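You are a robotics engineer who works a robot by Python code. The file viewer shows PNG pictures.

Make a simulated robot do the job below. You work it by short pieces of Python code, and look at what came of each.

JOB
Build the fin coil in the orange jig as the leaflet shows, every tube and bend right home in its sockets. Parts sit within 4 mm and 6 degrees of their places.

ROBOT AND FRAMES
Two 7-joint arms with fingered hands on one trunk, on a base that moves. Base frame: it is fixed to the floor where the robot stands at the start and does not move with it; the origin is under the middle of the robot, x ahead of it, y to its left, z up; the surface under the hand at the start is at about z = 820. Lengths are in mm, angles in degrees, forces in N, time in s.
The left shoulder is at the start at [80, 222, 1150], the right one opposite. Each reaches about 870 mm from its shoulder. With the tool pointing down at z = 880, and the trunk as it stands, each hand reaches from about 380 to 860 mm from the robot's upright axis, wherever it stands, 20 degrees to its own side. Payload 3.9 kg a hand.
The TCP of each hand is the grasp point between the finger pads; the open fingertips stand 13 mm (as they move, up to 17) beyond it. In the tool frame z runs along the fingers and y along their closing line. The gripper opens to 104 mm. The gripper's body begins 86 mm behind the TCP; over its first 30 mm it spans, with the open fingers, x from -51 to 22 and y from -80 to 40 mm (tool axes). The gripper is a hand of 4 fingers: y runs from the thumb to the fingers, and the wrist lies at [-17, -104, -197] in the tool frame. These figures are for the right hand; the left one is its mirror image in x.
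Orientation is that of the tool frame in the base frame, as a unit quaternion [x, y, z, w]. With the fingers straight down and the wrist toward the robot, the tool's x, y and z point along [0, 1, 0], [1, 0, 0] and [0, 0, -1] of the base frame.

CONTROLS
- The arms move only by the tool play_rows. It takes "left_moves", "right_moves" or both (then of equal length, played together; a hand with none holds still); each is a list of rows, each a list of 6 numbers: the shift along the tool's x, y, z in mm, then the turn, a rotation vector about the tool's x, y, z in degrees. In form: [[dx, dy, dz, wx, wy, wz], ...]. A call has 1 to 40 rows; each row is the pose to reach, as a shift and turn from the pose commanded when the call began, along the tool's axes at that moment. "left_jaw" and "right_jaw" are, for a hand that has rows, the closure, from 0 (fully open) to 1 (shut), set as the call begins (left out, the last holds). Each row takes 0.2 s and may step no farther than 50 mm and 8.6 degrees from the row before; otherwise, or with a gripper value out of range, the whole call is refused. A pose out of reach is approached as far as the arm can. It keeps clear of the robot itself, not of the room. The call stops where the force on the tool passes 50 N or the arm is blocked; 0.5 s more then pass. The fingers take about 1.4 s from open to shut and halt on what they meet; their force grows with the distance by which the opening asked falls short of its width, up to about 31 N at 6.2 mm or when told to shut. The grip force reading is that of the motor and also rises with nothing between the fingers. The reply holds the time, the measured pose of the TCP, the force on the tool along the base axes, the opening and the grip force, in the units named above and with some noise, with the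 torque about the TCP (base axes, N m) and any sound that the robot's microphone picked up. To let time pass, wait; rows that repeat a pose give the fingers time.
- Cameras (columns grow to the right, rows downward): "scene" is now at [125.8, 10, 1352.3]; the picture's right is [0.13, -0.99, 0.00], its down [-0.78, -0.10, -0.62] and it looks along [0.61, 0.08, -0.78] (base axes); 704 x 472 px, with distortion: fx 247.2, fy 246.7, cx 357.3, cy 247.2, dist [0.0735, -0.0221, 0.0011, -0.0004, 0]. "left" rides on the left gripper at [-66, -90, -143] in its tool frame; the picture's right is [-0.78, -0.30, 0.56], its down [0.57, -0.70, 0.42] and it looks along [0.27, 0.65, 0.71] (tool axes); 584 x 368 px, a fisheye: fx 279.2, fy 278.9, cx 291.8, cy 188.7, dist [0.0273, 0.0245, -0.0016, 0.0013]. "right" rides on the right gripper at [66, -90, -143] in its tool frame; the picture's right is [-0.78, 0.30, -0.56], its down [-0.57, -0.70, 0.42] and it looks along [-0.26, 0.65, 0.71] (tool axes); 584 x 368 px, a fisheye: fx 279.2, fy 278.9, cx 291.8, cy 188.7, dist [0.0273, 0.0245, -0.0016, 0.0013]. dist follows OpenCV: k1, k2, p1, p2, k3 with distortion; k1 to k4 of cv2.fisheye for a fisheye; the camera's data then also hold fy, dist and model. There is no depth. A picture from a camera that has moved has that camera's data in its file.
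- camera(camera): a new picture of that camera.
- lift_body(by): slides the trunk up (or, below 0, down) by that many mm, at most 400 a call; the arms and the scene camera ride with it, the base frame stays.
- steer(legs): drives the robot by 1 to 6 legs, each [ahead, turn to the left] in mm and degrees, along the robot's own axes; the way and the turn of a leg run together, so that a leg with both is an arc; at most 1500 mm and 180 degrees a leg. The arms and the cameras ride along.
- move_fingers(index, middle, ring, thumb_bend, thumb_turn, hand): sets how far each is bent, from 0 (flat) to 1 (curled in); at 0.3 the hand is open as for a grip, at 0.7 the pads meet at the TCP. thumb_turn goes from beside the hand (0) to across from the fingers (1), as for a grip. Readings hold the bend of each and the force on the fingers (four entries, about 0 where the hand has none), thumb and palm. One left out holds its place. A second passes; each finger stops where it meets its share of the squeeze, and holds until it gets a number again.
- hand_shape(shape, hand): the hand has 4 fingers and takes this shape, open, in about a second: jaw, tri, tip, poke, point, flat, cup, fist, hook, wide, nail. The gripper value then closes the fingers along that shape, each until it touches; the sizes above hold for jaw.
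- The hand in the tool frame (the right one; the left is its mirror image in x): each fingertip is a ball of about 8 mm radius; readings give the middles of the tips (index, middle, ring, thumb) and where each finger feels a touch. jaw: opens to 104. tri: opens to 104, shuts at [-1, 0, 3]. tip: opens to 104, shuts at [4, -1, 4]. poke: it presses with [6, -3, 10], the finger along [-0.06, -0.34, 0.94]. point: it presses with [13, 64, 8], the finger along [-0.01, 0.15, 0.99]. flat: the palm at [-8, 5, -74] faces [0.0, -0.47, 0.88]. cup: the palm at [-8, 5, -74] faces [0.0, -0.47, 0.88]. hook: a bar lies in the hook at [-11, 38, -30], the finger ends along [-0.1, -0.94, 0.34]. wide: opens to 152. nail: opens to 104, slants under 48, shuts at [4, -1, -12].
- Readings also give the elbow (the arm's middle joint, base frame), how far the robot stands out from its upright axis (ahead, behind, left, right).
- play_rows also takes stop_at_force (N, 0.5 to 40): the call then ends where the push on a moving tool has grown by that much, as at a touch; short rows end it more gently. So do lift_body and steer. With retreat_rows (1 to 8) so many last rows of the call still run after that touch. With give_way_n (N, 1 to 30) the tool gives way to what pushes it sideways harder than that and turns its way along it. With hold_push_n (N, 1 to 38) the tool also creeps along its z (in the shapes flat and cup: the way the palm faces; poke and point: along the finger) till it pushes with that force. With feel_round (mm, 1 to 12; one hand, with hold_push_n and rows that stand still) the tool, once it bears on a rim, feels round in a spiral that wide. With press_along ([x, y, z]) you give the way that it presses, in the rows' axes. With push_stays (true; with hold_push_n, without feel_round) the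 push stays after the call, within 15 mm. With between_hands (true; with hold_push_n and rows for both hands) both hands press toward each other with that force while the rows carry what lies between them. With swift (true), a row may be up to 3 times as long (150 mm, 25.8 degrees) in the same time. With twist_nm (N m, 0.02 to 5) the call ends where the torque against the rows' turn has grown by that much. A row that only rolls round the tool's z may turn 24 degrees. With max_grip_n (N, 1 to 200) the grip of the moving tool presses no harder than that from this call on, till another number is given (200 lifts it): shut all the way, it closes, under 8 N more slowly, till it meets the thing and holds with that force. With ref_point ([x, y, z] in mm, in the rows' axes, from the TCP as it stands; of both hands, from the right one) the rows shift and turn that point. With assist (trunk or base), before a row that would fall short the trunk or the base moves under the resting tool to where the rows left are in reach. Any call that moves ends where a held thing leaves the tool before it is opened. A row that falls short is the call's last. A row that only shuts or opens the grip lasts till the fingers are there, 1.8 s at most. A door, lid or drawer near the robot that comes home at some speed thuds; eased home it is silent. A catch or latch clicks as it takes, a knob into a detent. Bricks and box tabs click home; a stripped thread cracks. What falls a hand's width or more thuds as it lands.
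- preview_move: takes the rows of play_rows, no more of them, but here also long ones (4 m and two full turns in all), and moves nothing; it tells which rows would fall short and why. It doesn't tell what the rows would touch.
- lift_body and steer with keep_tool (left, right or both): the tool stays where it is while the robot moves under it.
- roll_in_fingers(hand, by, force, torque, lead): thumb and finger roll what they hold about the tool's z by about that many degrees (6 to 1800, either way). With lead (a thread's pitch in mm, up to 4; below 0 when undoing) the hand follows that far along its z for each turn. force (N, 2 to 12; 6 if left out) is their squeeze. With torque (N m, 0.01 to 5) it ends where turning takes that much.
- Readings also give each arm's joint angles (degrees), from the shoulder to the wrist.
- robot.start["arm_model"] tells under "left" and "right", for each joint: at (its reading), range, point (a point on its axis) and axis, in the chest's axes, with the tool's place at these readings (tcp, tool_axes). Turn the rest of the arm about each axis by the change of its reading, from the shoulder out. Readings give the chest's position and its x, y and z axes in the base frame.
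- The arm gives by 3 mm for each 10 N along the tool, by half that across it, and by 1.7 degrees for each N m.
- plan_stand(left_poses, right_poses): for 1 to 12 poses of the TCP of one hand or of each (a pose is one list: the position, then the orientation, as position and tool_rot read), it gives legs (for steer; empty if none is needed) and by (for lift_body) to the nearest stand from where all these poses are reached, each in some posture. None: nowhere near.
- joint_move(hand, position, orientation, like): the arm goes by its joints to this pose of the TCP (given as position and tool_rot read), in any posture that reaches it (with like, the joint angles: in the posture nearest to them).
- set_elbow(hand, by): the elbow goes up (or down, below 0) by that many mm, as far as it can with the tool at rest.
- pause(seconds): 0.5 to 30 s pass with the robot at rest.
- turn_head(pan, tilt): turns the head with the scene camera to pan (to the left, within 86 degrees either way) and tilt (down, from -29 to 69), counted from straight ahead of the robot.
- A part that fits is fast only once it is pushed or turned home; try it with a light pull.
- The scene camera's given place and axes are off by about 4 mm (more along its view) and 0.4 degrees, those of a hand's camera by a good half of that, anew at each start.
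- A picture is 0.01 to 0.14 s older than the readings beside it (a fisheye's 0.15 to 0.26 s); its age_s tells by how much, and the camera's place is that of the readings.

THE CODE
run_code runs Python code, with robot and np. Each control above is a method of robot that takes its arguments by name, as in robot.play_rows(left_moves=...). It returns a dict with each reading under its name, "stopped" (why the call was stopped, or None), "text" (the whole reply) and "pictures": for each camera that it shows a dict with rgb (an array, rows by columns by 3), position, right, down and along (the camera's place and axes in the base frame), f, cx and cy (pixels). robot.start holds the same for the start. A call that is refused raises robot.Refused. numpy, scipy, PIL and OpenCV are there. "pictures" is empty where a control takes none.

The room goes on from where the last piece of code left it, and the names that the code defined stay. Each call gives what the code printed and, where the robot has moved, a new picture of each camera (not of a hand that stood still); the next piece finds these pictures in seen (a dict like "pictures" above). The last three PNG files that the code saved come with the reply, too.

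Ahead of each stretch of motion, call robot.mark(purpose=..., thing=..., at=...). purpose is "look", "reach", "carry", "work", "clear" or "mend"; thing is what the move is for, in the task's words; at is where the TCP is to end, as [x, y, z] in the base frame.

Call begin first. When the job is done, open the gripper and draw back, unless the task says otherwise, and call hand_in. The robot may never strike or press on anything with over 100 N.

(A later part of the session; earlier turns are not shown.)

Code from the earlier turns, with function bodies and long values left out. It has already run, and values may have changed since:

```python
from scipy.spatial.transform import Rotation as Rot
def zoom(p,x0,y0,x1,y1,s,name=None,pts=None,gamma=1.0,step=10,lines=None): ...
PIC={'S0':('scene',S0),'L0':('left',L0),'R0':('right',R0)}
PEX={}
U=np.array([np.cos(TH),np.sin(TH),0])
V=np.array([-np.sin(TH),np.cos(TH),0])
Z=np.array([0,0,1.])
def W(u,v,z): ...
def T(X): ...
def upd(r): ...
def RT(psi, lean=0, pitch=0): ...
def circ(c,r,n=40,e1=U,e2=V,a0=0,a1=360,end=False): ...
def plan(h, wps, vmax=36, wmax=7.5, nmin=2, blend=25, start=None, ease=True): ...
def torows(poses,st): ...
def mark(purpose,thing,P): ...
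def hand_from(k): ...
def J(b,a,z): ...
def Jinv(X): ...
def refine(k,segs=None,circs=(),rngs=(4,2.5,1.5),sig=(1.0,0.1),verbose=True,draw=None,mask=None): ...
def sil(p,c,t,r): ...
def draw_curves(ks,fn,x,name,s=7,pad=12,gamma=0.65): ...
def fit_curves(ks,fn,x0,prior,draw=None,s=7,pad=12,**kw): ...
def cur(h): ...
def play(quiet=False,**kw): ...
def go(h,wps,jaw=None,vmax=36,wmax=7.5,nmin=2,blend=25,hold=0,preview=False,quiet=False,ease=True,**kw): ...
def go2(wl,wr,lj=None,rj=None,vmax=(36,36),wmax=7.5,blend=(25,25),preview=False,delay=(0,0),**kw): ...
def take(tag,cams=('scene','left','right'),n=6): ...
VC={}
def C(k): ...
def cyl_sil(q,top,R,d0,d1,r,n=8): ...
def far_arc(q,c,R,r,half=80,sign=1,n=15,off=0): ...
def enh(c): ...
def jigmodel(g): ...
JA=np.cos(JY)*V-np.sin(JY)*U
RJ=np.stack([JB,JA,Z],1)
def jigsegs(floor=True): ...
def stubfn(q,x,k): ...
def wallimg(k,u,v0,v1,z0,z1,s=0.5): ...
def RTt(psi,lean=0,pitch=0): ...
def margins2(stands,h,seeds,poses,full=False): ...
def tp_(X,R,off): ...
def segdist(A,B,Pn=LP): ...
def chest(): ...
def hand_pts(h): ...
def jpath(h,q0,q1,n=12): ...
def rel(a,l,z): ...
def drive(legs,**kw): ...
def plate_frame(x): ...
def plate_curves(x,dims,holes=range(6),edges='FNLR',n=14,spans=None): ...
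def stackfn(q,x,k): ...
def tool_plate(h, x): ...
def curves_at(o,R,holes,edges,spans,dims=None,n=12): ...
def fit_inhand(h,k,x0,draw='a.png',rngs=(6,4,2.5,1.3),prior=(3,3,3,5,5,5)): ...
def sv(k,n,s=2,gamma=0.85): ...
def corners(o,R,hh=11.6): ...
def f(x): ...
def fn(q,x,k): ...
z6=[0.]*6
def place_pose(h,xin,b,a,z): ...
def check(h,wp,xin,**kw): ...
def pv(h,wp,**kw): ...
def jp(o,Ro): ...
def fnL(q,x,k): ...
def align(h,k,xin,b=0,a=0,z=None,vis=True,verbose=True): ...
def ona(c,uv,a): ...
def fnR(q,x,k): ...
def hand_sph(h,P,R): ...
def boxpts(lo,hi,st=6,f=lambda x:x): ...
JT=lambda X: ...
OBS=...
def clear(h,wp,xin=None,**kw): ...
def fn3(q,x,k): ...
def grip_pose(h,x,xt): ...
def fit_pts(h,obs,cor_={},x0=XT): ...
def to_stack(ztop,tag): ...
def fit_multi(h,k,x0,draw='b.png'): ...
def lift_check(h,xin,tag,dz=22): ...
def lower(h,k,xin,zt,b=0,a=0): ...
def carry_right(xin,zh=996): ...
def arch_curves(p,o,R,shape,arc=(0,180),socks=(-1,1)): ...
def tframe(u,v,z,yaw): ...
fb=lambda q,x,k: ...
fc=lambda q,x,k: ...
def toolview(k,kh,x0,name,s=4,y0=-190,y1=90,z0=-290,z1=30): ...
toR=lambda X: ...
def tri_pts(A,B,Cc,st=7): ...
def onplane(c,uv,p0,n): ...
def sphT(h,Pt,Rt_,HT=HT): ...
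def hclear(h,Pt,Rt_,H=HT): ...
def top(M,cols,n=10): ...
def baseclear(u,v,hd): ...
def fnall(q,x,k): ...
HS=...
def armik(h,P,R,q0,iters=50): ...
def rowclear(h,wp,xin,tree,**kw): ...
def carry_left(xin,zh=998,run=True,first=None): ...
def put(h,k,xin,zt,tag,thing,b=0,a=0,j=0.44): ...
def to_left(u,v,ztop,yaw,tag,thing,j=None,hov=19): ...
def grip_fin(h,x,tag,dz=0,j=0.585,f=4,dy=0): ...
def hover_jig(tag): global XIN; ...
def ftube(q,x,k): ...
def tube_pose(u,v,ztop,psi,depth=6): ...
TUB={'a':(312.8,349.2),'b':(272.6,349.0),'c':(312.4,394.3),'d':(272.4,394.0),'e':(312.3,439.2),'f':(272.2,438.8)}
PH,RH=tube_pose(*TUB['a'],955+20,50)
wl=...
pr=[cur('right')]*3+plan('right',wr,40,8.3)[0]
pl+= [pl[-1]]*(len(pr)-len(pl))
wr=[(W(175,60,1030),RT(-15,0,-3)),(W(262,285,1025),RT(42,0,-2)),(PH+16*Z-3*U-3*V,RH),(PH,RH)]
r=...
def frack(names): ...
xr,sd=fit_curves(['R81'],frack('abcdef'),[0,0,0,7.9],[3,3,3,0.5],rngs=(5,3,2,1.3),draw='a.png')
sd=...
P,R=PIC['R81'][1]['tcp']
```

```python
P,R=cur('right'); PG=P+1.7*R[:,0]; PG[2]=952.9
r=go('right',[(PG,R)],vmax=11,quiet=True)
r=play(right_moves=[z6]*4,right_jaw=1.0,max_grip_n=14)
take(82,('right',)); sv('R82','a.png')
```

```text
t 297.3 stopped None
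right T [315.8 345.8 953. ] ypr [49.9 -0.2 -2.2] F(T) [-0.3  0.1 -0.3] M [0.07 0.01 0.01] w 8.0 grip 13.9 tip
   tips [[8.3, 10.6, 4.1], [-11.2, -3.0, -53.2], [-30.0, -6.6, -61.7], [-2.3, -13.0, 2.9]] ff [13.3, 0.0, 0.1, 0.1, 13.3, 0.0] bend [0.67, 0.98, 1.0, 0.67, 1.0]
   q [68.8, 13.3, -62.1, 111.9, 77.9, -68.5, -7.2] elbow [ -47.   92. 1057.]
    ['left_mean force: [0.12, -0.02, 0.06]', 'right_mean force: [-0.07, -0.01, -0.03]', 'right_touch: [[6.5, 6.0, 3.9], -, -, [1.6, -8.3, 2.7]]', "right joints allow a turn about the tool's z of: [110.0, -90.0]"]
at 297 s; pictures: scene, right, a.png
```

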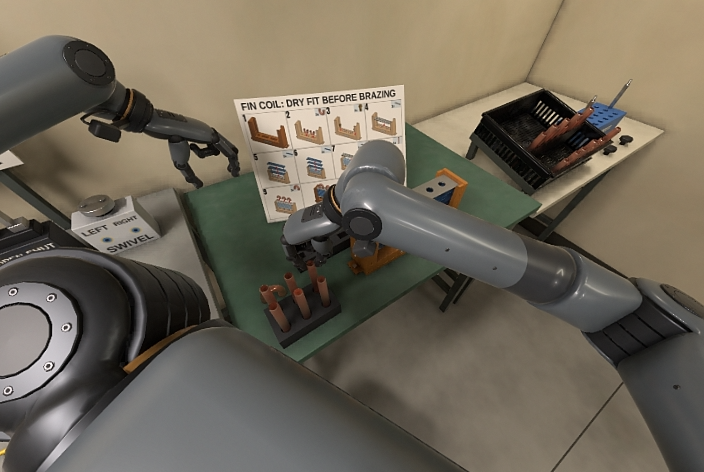

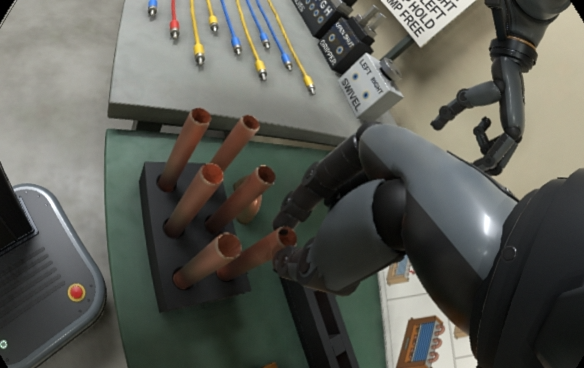

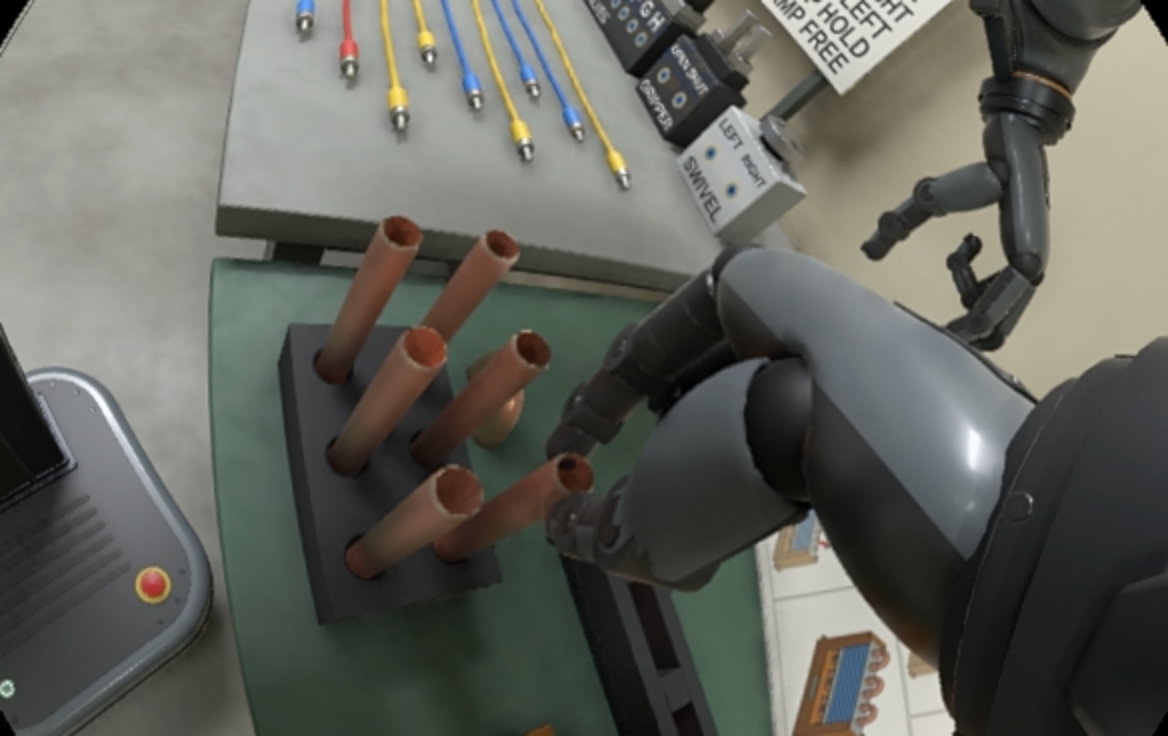

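```python
P0,R0=cur('right'); TIN=np.array([4.0,-1.0,-2.6])   # tube top in tool axes
def over_hole(a,ztop,psi=20,tin=None,axis=None):
    tin=TIN if tin is None else tin; R=RT(psi,0,-2.1)
    if axis is not None:
        d=R@axis; w=np.cross(d,-Z); R=Rot.from_rotvec(w/np.linalg.norm(w)*np.arcsin(np.linalg.norm(w))).as_matrix()@R
    return J(0,a,ztop)-R@tin,R
PJ,RJh=over_hole(19,1116)
wp=[(P0+75*Z,R0),(P0+160*Z-40*V,RT(44,0,-2.1)),(PJ+14*Z+60*V,RT(26,0,-2.1)),(PJ+10*Z,RJh)]
if clear('right',wp+[(PJ-135*Z,RJh)],vmax=36):
    mark('carry','tube',PJ-130*Z)
    poses,st=plan('right',wp,36,7.5,blend=25); poses=[(P0+7*Z,R0)]+poses[:-1]+[(PJ+8*Z+V,RJh),(PJ,RJh),(PJ,RJh)]
    r=play(right_moves=torows(poses,st))
    take(83); sv('S83','a.png'); sv('R83','b.png')
```

```text
16 every row is in reach {'leaf': (170, 'row', 15, 'part', 1), 'post': (65, 'row', 15, 'part', 2), 'tubes': (11, 'row', 0, 'part', 0), 'box': (379, 'row', 0, 'part', 5)}
t 300.5 stopped None
right T [ 337.2  102.  1112.7] ypr [19.9  0.3 -1.8] F(T) [-0.1 -0.3  0.2] M [0.05 0.01 0.01] w 8.1 grip 13.4 tip
   tips [[8.3, 10.6, 4.1], [-11.1, -2.6, -57.4], [-29.3, -3.9, -63.8], [-0.2, -14.0, 3.0]] ff [13.5, 0.1, 0.0, 0.0, 14.4, 0.0] bend [0.67, 1.0, 1.0, 0.67, 1.0]
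   q [80.3, 24.9, -41.6, 90.9, 85.8, -81.1, -4.2] elbow [ -73.   59. 1145.]
    ['right_touch: [[8.8, 6.4, 4.0], -, -, [2.3, -8.1, 2.8]]', "right joints allow a turn about the tool's z of: [150.0, -70.0]"]
at 301 s; pictures: scene, right, a.png, b.png
```

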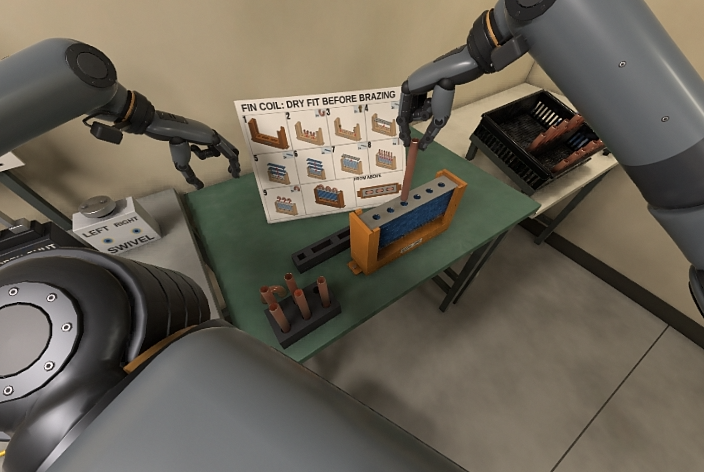

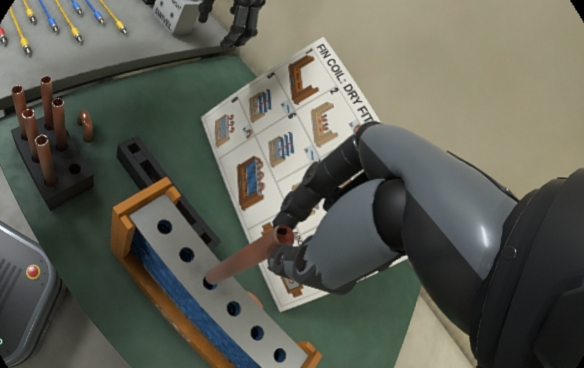

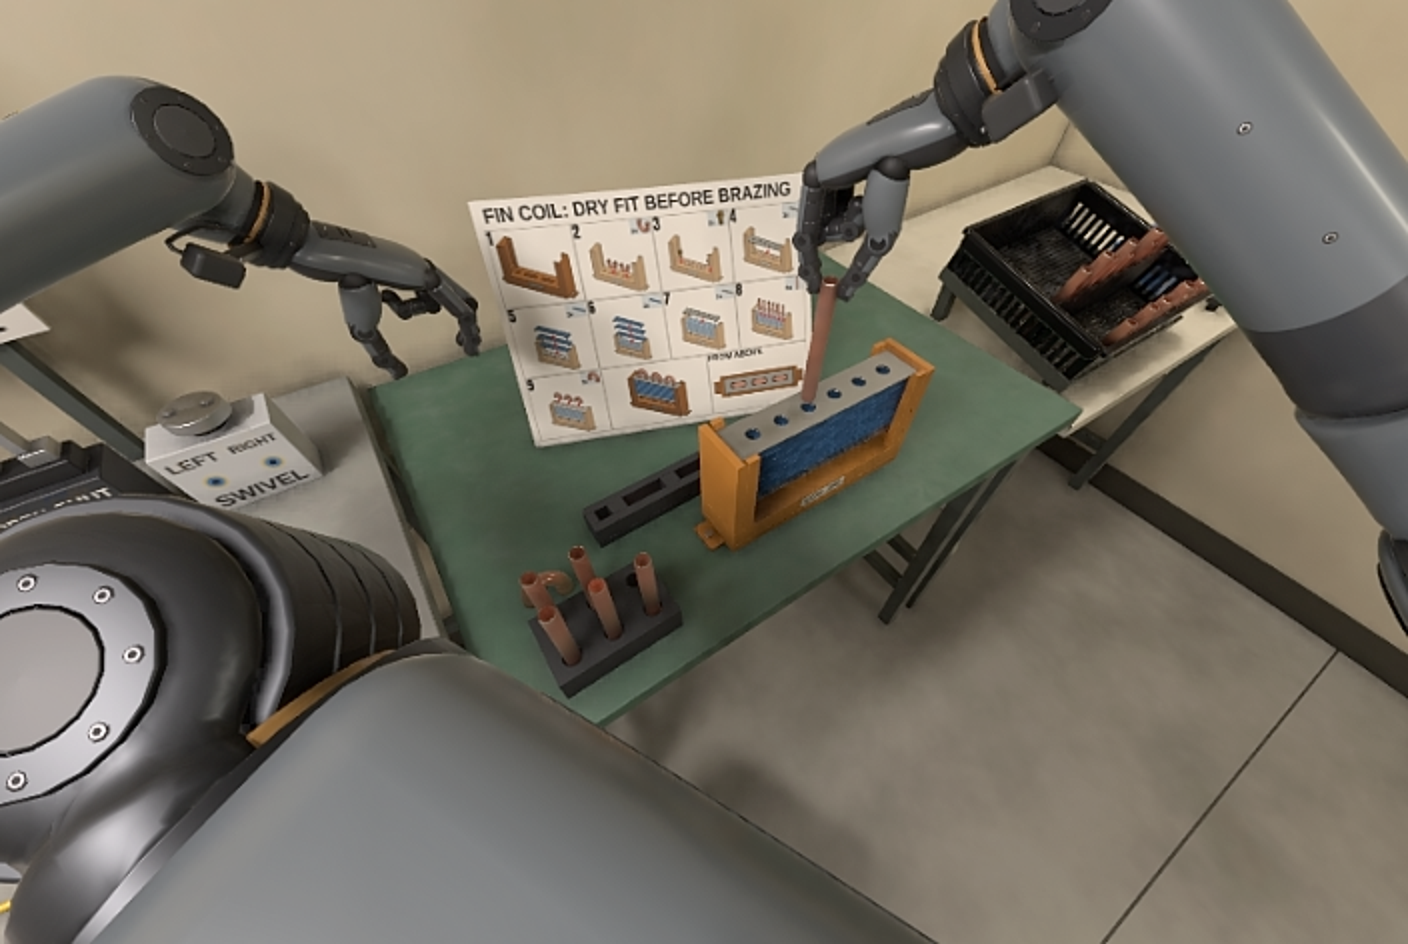

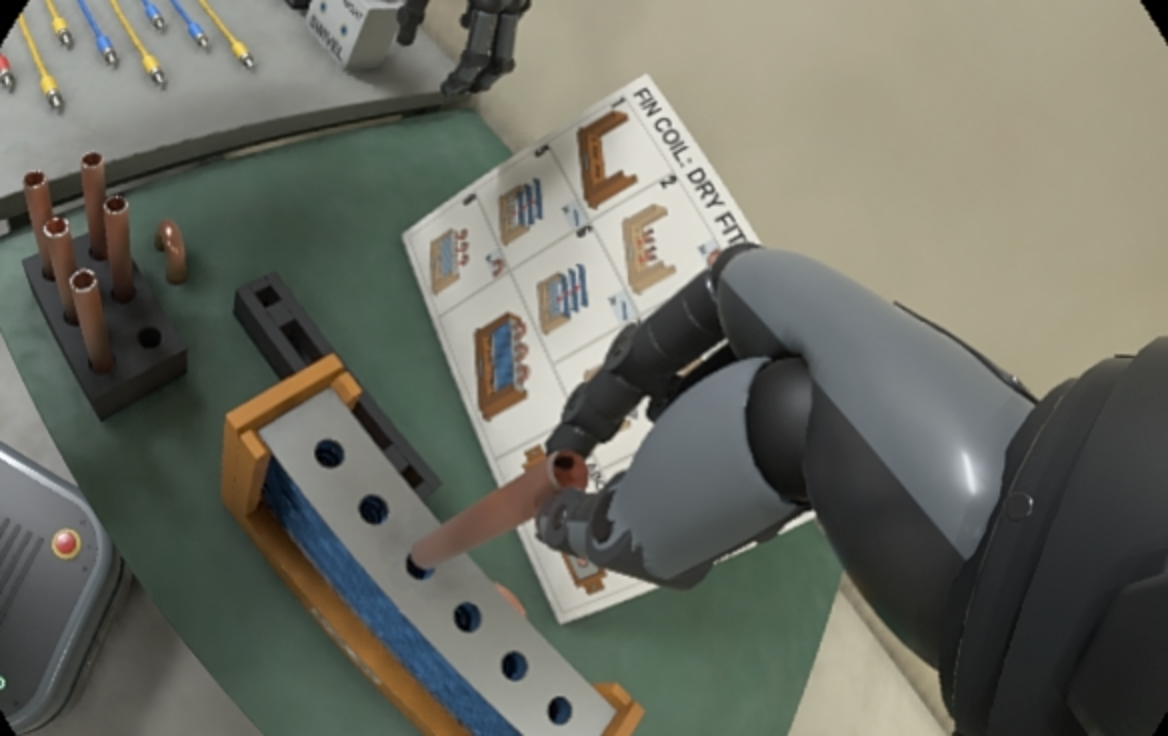

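```python
ZT=970.7; HA=[95,57,19,-19,-57,-95]
def lock(k,skip=(),draw=None):
    PEX.pop(k,None); refine(k,segs=jigsegs(False),circs=[(J(0.1,a-0.4,ZT),8.15) for a in HA if a not in skip],draw=draw)
lock('R83',(19,)); lock('S83',(19,))
def ftj(q,x,k):
    top=J(*x[:3]); bot=J(x[3],x[4],x[2]-x[5]); ax=(top-bot)/np.linalg.norm(top-bot); e1=np.cross(JA,ax); e1/=np.linalg.norm(e1); R=np.stack([e1,np.cross(ax,e1),ax],1)
    L=x[5]; d0=30 if k[0]=='R' else 16
    out=cyl_sil(q,top,R,d0,L-8,7.92,14)+[far_arc(q,bot,R,x[6],60,-1,9)]
    out.append(far_arc(q,top,R,7.92,50,1,9,off=-35 if k[0]=='R' else 0))
    return out
xt,sd=fit_curves(['R83','S83'],ftj,[0.5,20,1115.5,0,20,131,7.5],[3,3,3,4,4,6,0.01],rngs=(5,3,2,1.3),draw='a.png',s=8); print(xt.round(2),sd.round(2))
zoom(C('R83'),190,255,245,300,18,'b.png',gamma=0.7); zoom(C('S83'),390,180,420,212,24,'c.png',gamma=0.7);
```

```text
R83 ex [ 1.23 -0.5  -1.44 -0.02  0.03 -0.02] inl 117 / 124 med 0.12
S83 ex [-0.08  0.87 -0.3  -0.06  0.03  0.02] inl 96 / 112 med 0.14
[   3.33   20.82 1114.49   -2.57   23.19  139.88    7.5 ] [0.87 0.3  0.76 0.9  0.44 1.61 0.01]
at 301 s; pictures: a.png, b.png, c.png
```

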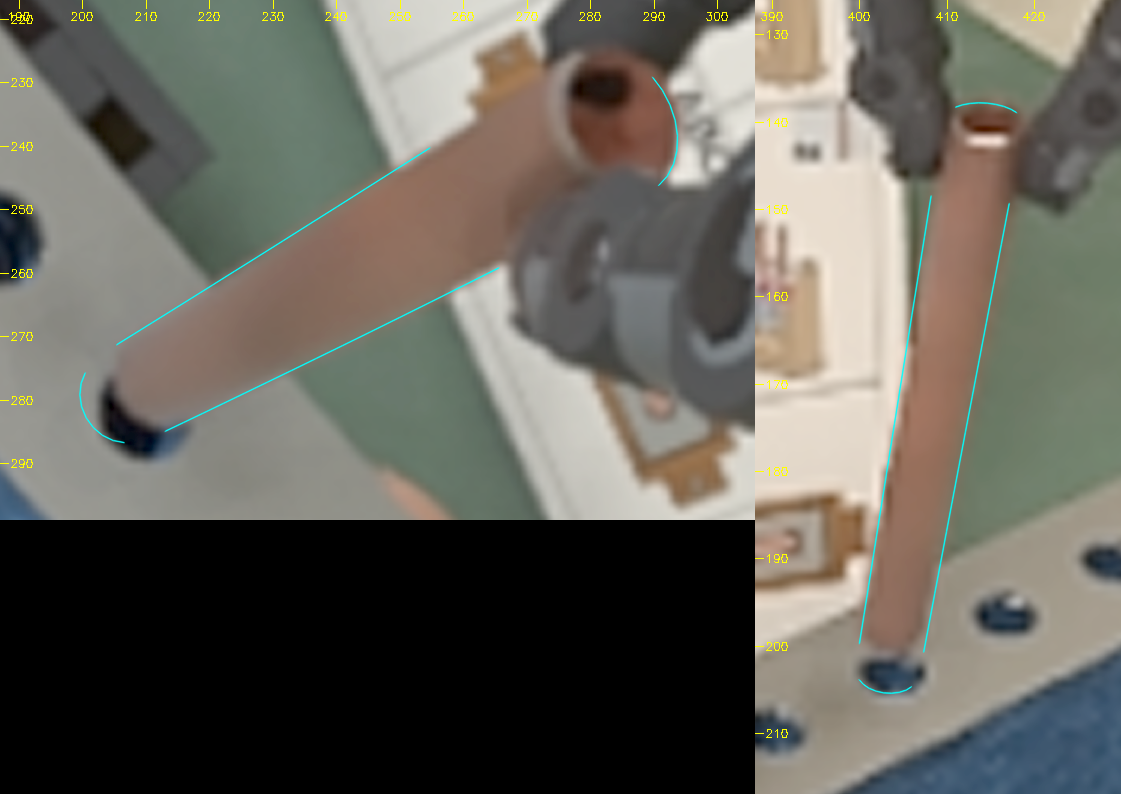

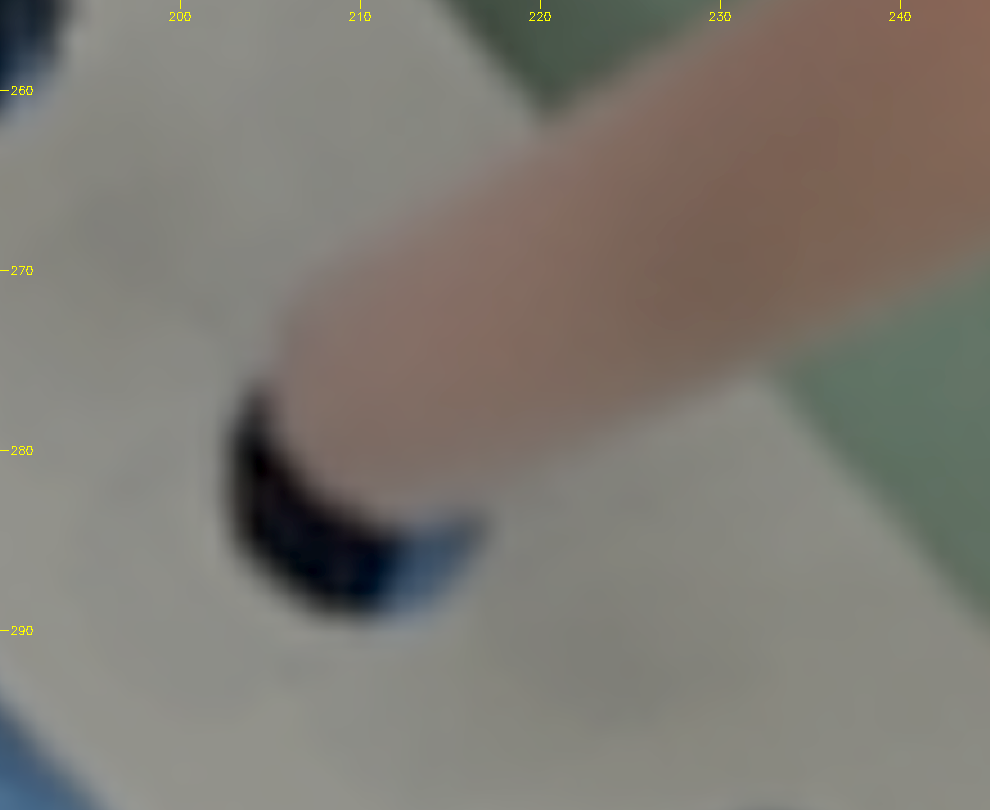

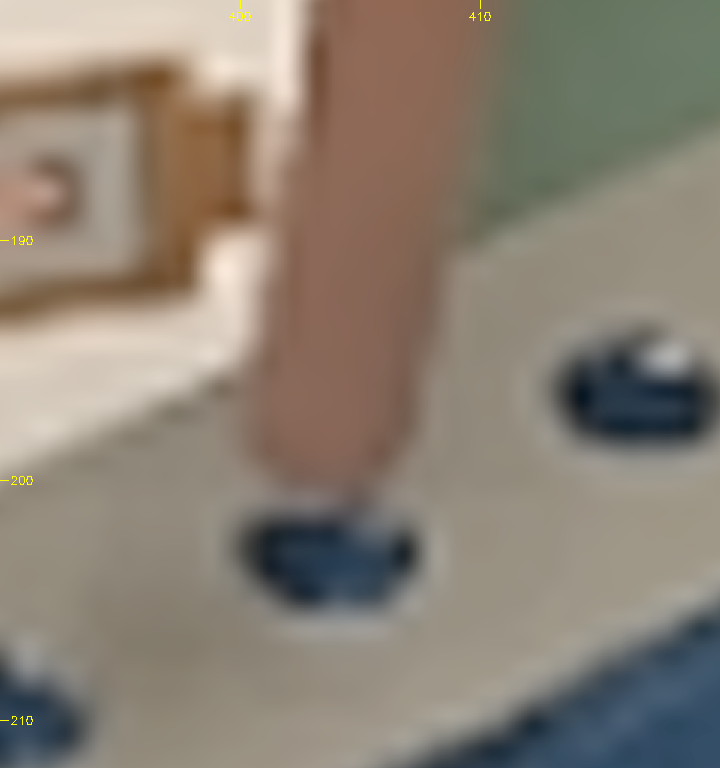

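```python
def redcam(k):
    q=dict(C(k)); im=np.asarray(q['rgb'],float); m=np.clip(((im[...,0]-im[...,1])/(im.mean(2)+25)+0.1)*520,0,255)
    q['rgb']=np.repeat(m[...,None],3,2).astype(np.asarray(C(k)['rgb']).dtype); VC[k+'r']=q; return k+'r'
xt,sd=fit_curves([redcam('R83'),redcam('S83')],ftj,[2,20.5,1114.5,0,22,130,7.9],[3,3,3,4,4,6,0.01],rngs=(3,2,1.3),draw='a.png',s=8); print(xt.round(2),sd.round(2))
xt2,sd=fit_curves(['R83r','S83r','R83','S83'],ftj,xt,[3,3,3,4,4,6,0.01],rngs=(1.5,1.3)); print(xt2.round(2),sd.round(2)); draw_curves(['R83','S83'],ftj,xt2,'b.png',8)
Pv,Rv=hand_from('R83'); print('top in tool',(J(*xt2[:3])-Pv)@Rv,'bottom in tool',(J(xt2[3],xt2[4],xt2[2]-xt2[5])-Pv)@Rv, 'Pv',Jinv(Pv),Jinv(cur('right')[0]))
```

```text
[   2.31   21.07 1114.82   -1.04   22.59  128.76    7.9 ] [0.71 0.36 0.6  0.77 0.51 1.77 0.01]
[   2.39   20.75 1114.66   -0.79   22.87  127.26    7.9 ] [0.61 0.31 0.46 0.55 0.34 1.19 0.01]
top in tool [5.49 1.65 0.13] bottom in tool [  8.09  -4.58 127.26] Pv [   2.73   15.03 1114.71] [   2.63   15.75 1113.18]
at 301 s; pictures: a.png, b.png
```

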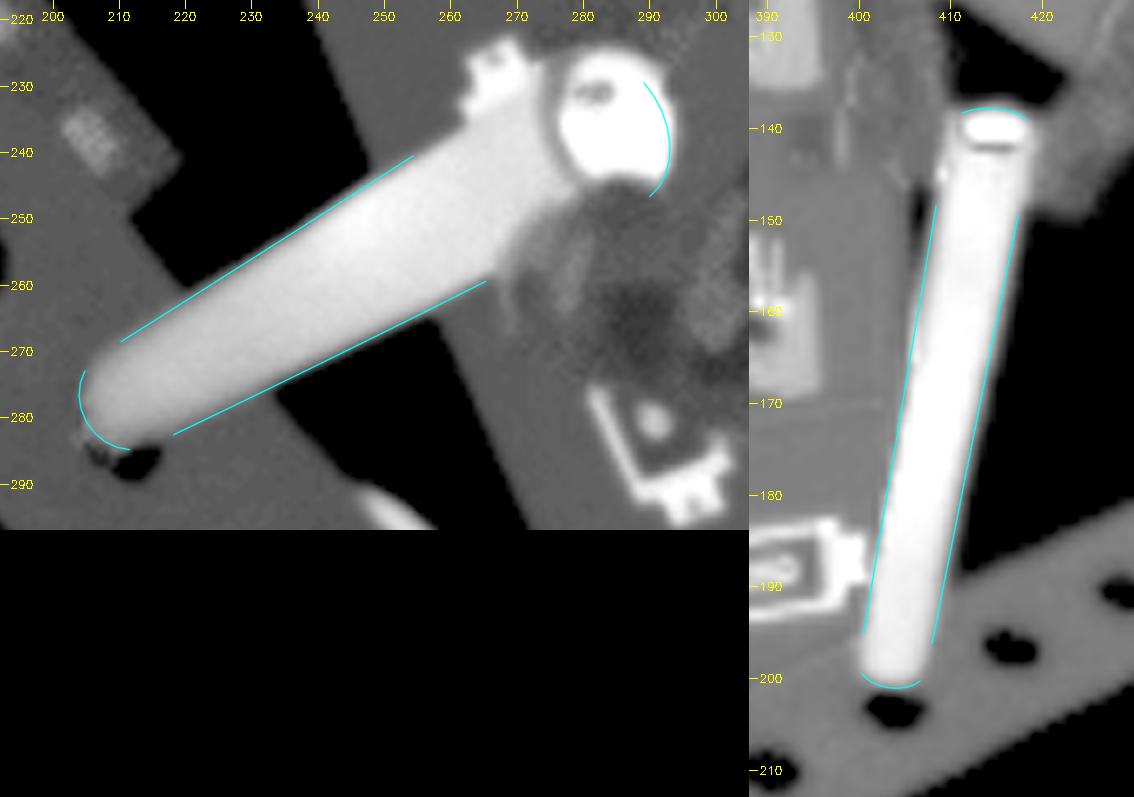

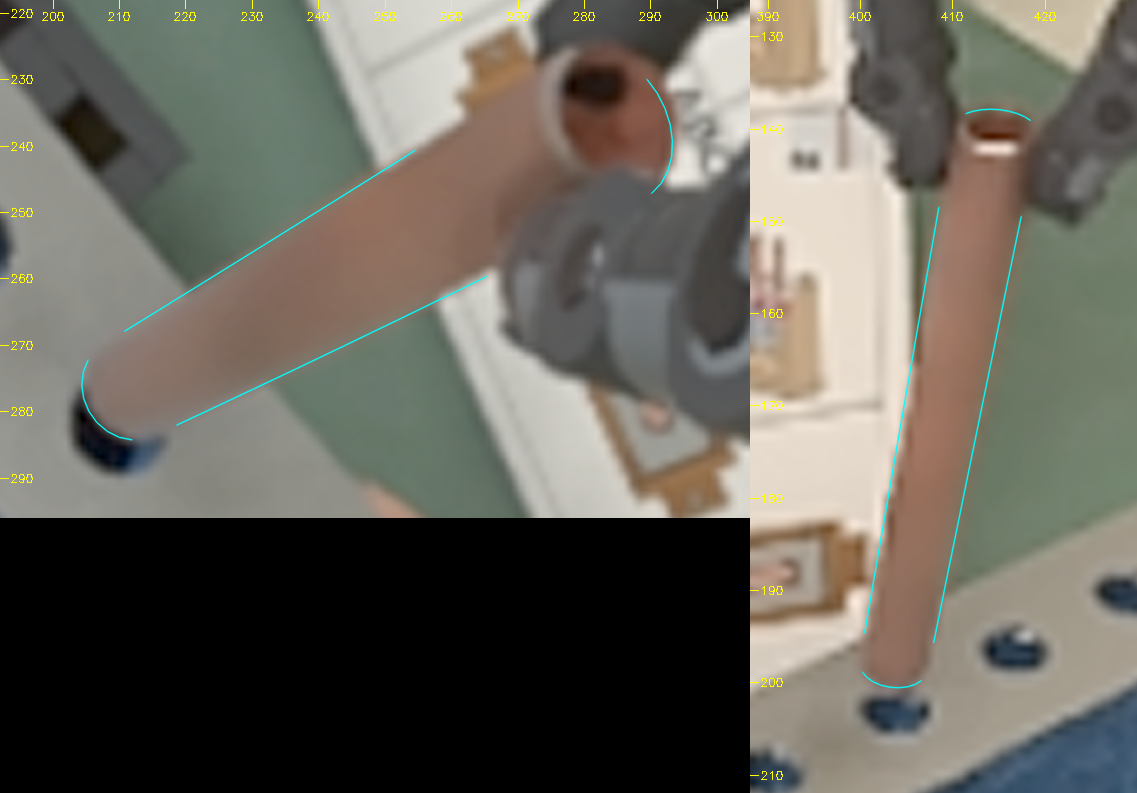

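```python
LT=127.0
def tube_fix(xt,a,zb,b=0.1,gain=1.0):
    P,R=cur('right'); top=J(*xt[:3]); bot=J(xt[3],xt[4],xt[2]-xt[5]); ax=(top-bot)/np.linalg.norm(top-bot); w=np.cross(ax,Z)*gain
    dR=Rot.from_rotvec(w).as_matrix(); return J(b,a,zb)+dR@(P-bot),dR@R
def tube_meas(tag,a,x0,skip=(),prior=(3,3,3,4,4,0.7,0.01),draw='b.png',rngs=(3,2,1.3)):
    take(tag,('scene','right')); ks=['R%d'%tag,'S%d'%tag]
    for k in ks: lock(k,tuple(skip)+(a,))
    kr=[redcam(k) for k in ks]
    x,sd=fit_curves(kr,ftj,x0,prior,rngs=rngs); x,sd=fit_curves(kr+ks,ftj,x,prior,rngs=(1.5,1.3)); draw_curves(ks,ftj,x,draw,8)
    Pv,Rv=hand_from(ks[0]); print('tube',x.round(2),sd.round(2)); print(' top in tool',((J(*x[:3])-Pv)@Rv).round(1),'bottom',((J(x[3],x[4],x[2]-x[5])-Pv)@Rv).round(1),'Pv-cur',(Jinv(Pv)-Jinv(cur('right')[0])).round(1)); return x
P1,R1=tube_fix(xt2,18.6,975.5)
r=go('right',[(P1,R1)],vmax=6,hold=1,quiet=True)
xt=tube_meas(84,19,[0.1,18.6,975.5+LT,0.1,18.6,LT,7.9])
```

```text
R84 ex [-0.32 -1.06 -1.13 -0.02 -0.03  0.03] inl 116 / 125 med 0.12
S84 ex [-0.17  0.9  -0.33 -0.06  0.02  0.02] inl 98 / 111 med 0.13
tube [  -0.31   19.94 1103.96   -1.47   19.96  126.65    7.9 ] [0.49 0.24 0.45 0.37 0.27 0.66 0.01]
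 top in tool [ 6.2  1.2 -1.8] bottom [  9.3  -6.2 124.6] Pv-cur [-0.2  0.5  0.9]
at 302 s; pictures: scene, right, b.png
```

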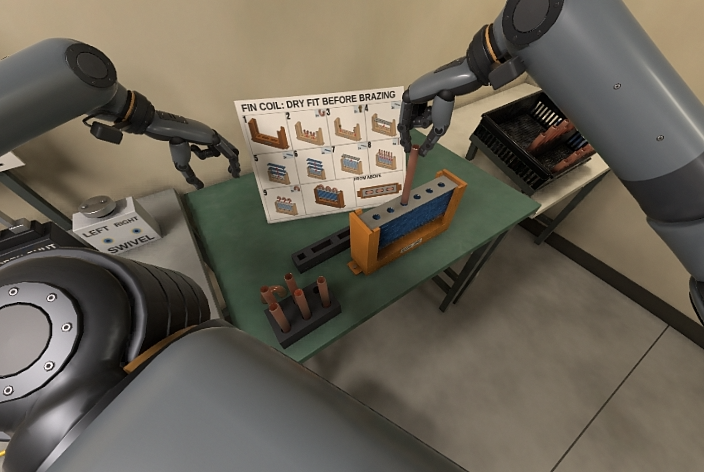

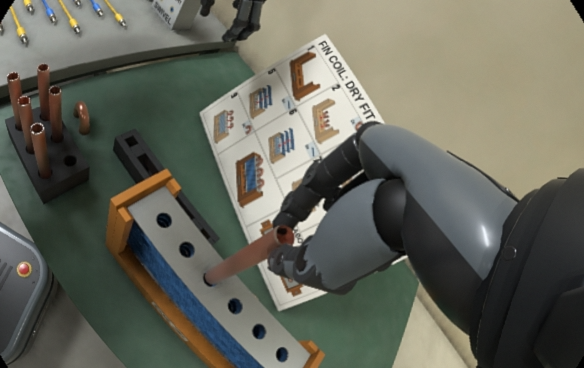

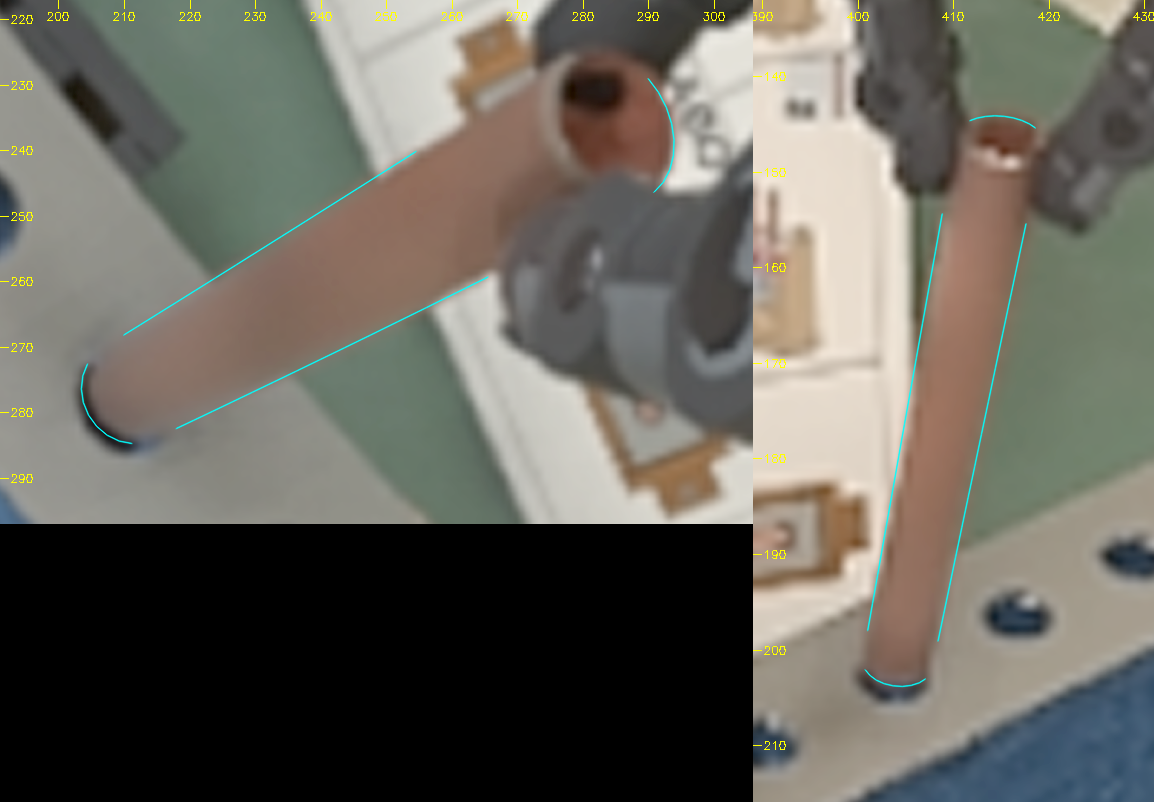

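```python
P1,R1=tube_fix(xt,18.8,974,b=-0.1)
def zb_now(): return cur('right')[0][2]-P1[2]+974
poses=[(P1+(z-974)*Z,R1) for z in [974.5,971.5,968]+list(np.arange(963,872,-5.0))]
r=play(right_moves=torows(poses,cur('right')),stop_at_force=4); print('bottom z',zb_now())
take(85,('scene','right')); zoom(C('R85'),150,150,350,350,5,'a.png',gamma=0.75,step=20); zoom(C('S85'),340,130,470,270,7,'b.png',gamma=0.75,step=20);
```

```text
t 306.4 stopped None
right T [335.1  99.  997.1] ypr [19.9 -1.4 -3.6] F(T) [-0.3 -1.  -1.1] M [-0.01 -0.    0.02] w 8.3 grip 14.3 tip
   tips [[8.3, 10.6, 4.1], [-11.1, -2.6, -57.4], [-29.3, -3.9, -63.8], [-0.3, -13.0, 3.1]] ff [14.1, 0.0, 0.1, 0.0, 14.4, 0.1] bend [0.67, 1.0, 1.0, 0.67, 1.0]
   q [67.0, 26.1, -48.3, 97.9, 76.1, -71.0, -6.8] elbow [-103.   60. 1077.]
    ['right_touch: [[7.4, 6.9, 4.0], -, -, [2.7, -8.3, 2.8]]', "right joints allow a turn about the tool's z of: [170.0, -90.0]"]
bottom z 873.0266817127148
at 306 s; pictures: scene, right, a.png, b.png
```

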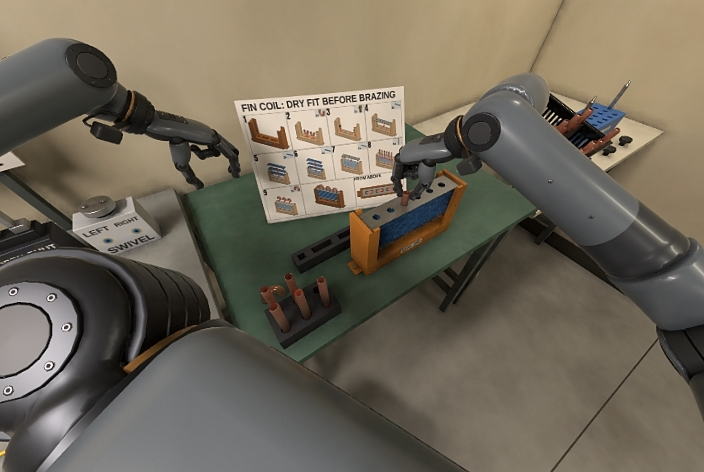

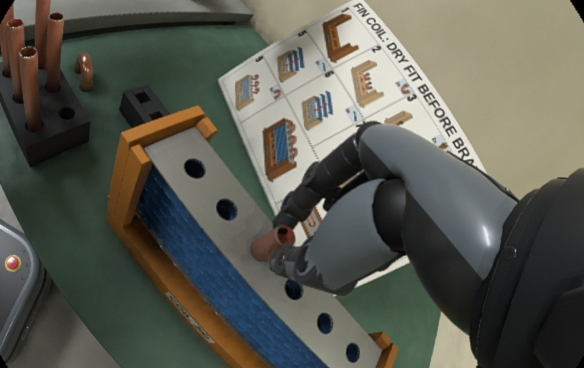

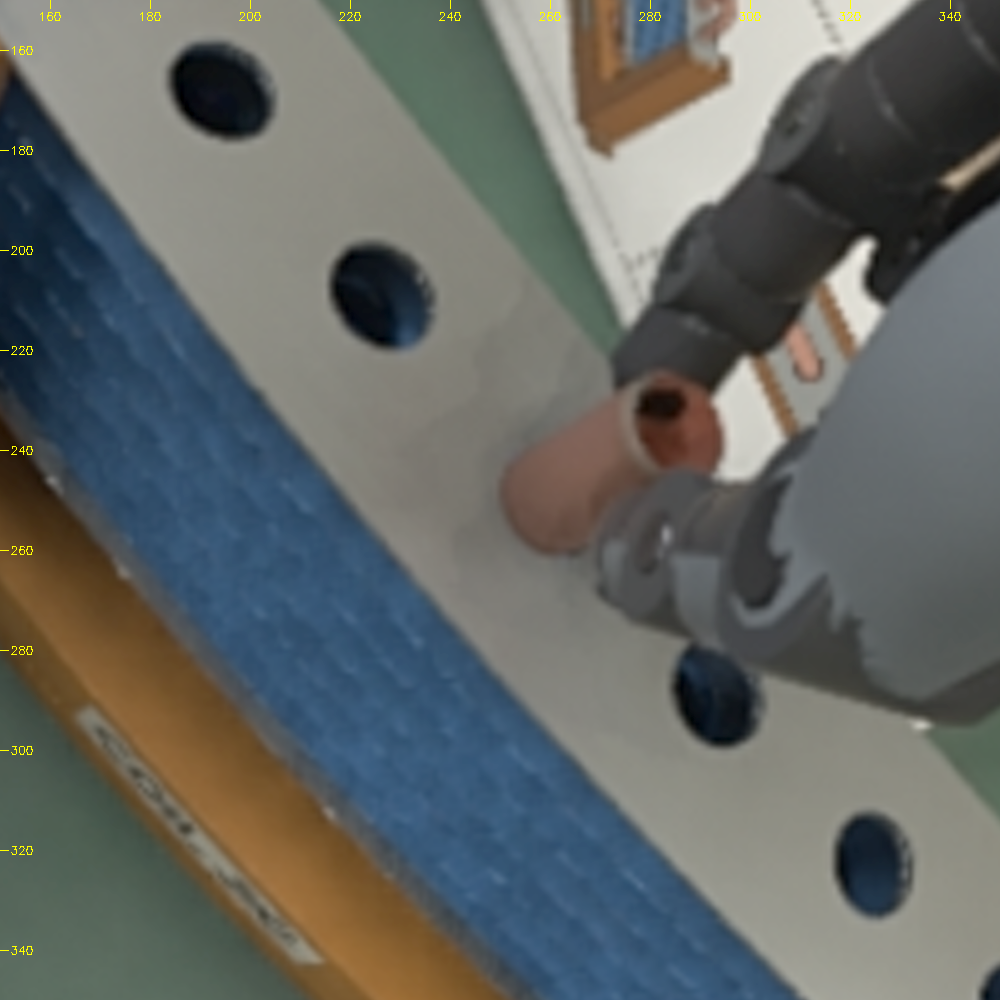

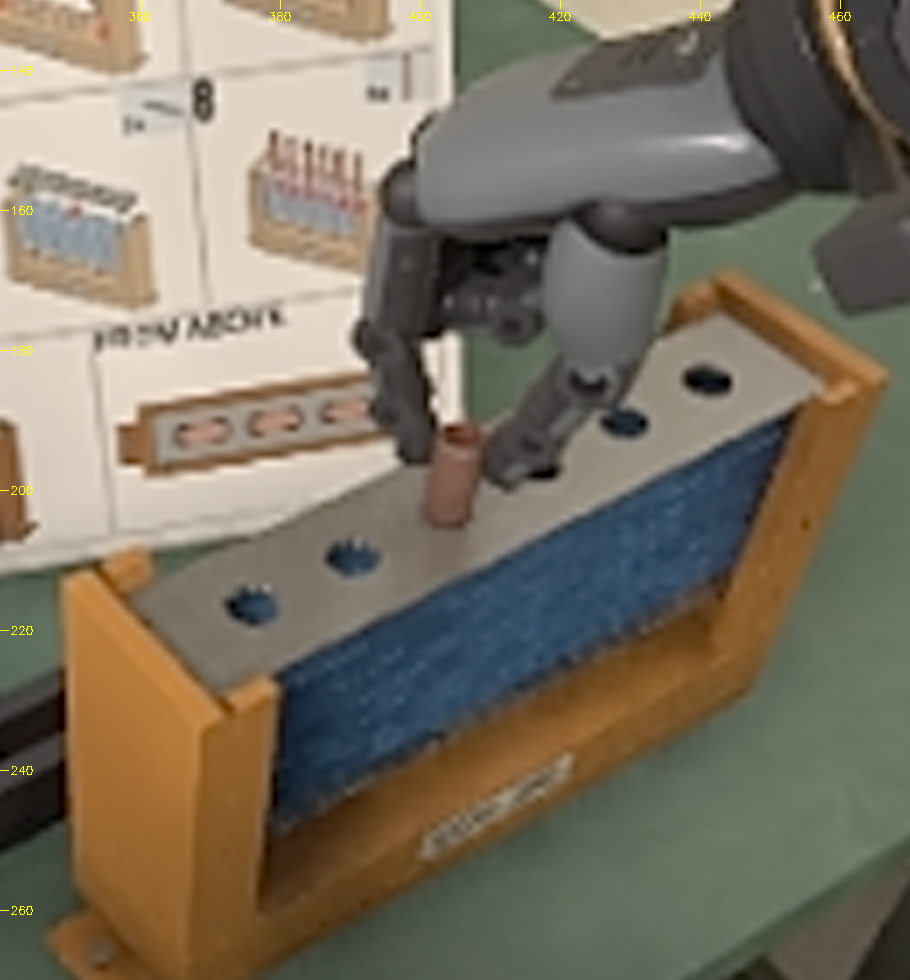

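```python
mark('work','tube',P1+(861-974)*Z)
poses=[(P1+(z-974)*Z,R1) for z in np.arange(871,859.9,-2.0)]
r=play(right_moves=torows(poses,cur('right')),stop_at_force=8); print('bottom z',zb_now())
def stub_top(tag,a,skip=(),z0=990,draw='b.png',cams=('scene','right')):
    take(tag,cams); ks=[c[0].upper()+str(tag) for c in cams]
    for k in ks: PEX.pop(k,None); refine(k,segs=jigsegs(False),circs=[(J(0.1,a_-0.3,ZT),8.15) for a_ in HA if a_ not in tuple(skip)+(a,)],verbose=False)
    def fn(q,x,k):
        top=J(*x[:3]); return [far_arc(q,top,RJ,7.92,55,1,9,off=-35 if k[0]=='R' else 0),far_arc(q,top,RJ,7.1,50,-1,9,off=-30 if k[0]=='R' else 0)]+cyl_sil(q,top,RJ,3,x[2]-ZT-2,7.92,5)[:2]+[far_arc(q,J(x[0],x[1],ZT),RJ,7.92,50,-1,7)]
    x,sd=fit_curves(ks,lambda q,x,k:[c for i,c in enumerate(fn(q,x,k)) if i!=1],[0.1,a-0.3,z0],[0.5,0.5,6],rngs=(4,2.5,1.3),draw=draw,s=6); print('stub',x.round(2),sd.round(2)); return x
xs=stub_top(86,19,z0=zb_now()+LT)
```

```text
t 307.9 stopped None
right T [335.1  99.4 986.6] ypr [19.9 -1.4 -3.5] F(T) [-0.1 -0.1  2. ] M [ 0.04  0.02 -0.05] w 8.2 grip 13.7 tip
   tips [[8.3, 10.6, 4.1], [-11.1, -2.6, -57.4], [-29.3, -3.9, -63.8], [-0.3, -13.0, 3.1]] ff [14.9, 0.0, 0.0, 0.2, 14.7, 0.0] bend [0.67, 1.0, 1.0, 0.67, 1.0]
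   q [66.0, 26.1, -48.9, 97.9, 75.4, -70.2, -7.4] elbow [-104.   62. 1069.]
    ['right_touch: [[7.1, 7.4, 4.0], -, -, [2.1, -8.4, 3.0]]', "right joints allow a turn about the tool's z of: [180.0, -90.0]"]
bottom z 861.5516817127149
stub [ -0.57  18.84 990.83] [0.23 0.25 0.55]
at 308 s; pictures: scene, right, b.png
```

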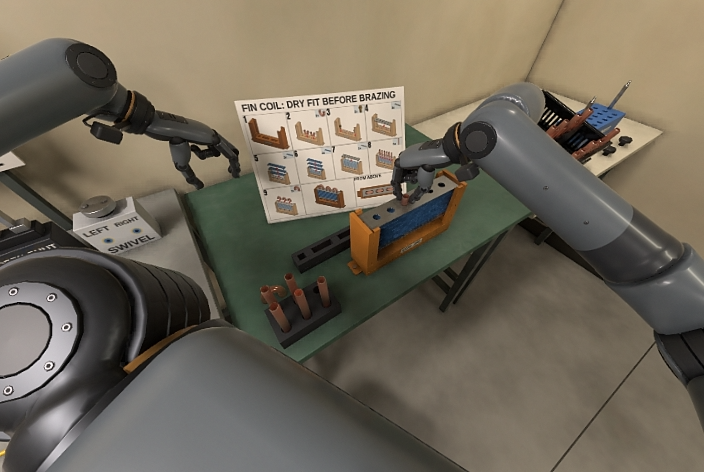

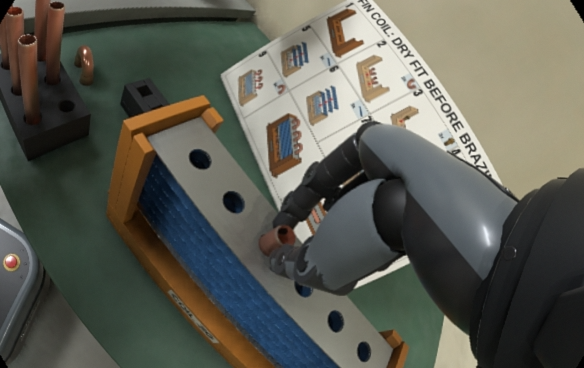

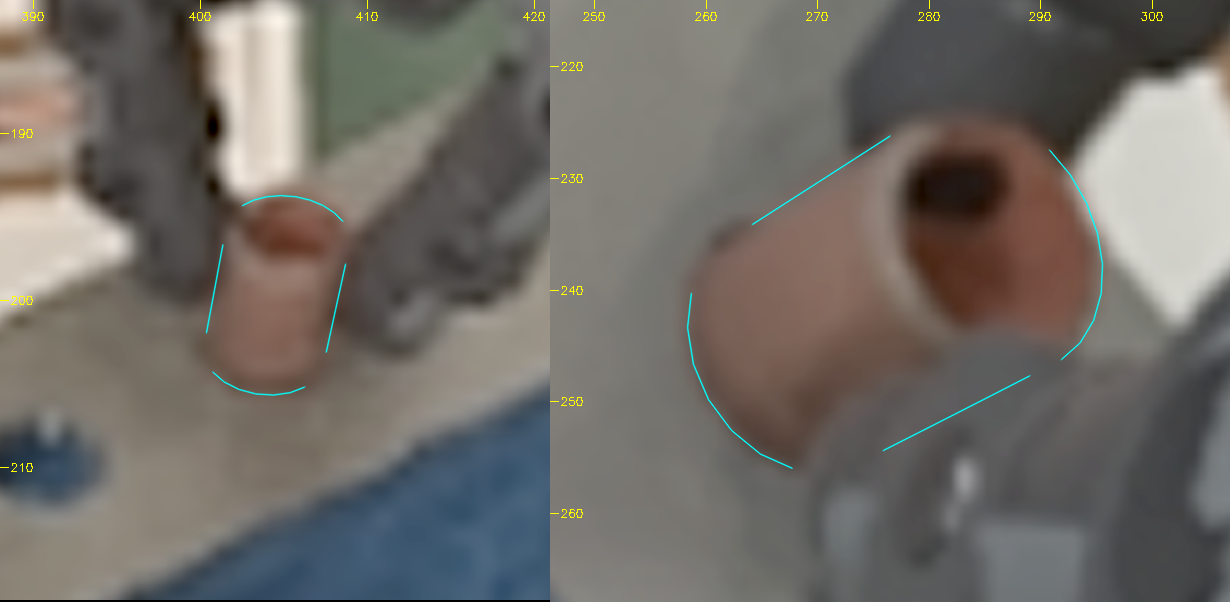

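```python
P,R=cur('right'); dn=[float(v) for v in R.T@(-Z)]
r=play(right_moves=[z6]*6,hold_push_n=12,press_along=dn)
xs=stub_top(87,19,z0=988)
```

```text
t 309.3 stopped None
right T [334.6  98.8 987.5] ypr [19.9 -1.5 -3.9] F(T) [ 0.1 -0.1 11.5] M [0.02 0.06 0.  ] w 9.3 grip 14.3 tip
   tips [[8.3, 10.6, 4.1], [-11.1, -2.6, -57.4], [-29.3, -3.9, -63.8], [-1.0, -13.0, 2.7]] ff [15.8, 0.0, 0.0, 0.1, 16.4, 0.0] bend [0.67, 1.0, 1.0, 0.66, 1.0]
   q [65.7, 26.0, -49.0, 98.0, 75.1, -69.8, -7.4] elbow [-105.   61. 1067.]
    ['left_mean force: [0.01, -0.19, -0.07]', 'right_mean force: [0.02, -0.21, 9.31]', 'right_touch: [[7.4, 6.5, 4.6], -, -, [2.4, -7.9, 2.8]]', "right joints allow a turn about the tool's z of: [180.0, -90.0]"]
stub [ -0.52  18.76 990.31] [0.23 0.22 0.45]
at 309 s; pictures: scene, b.png
```

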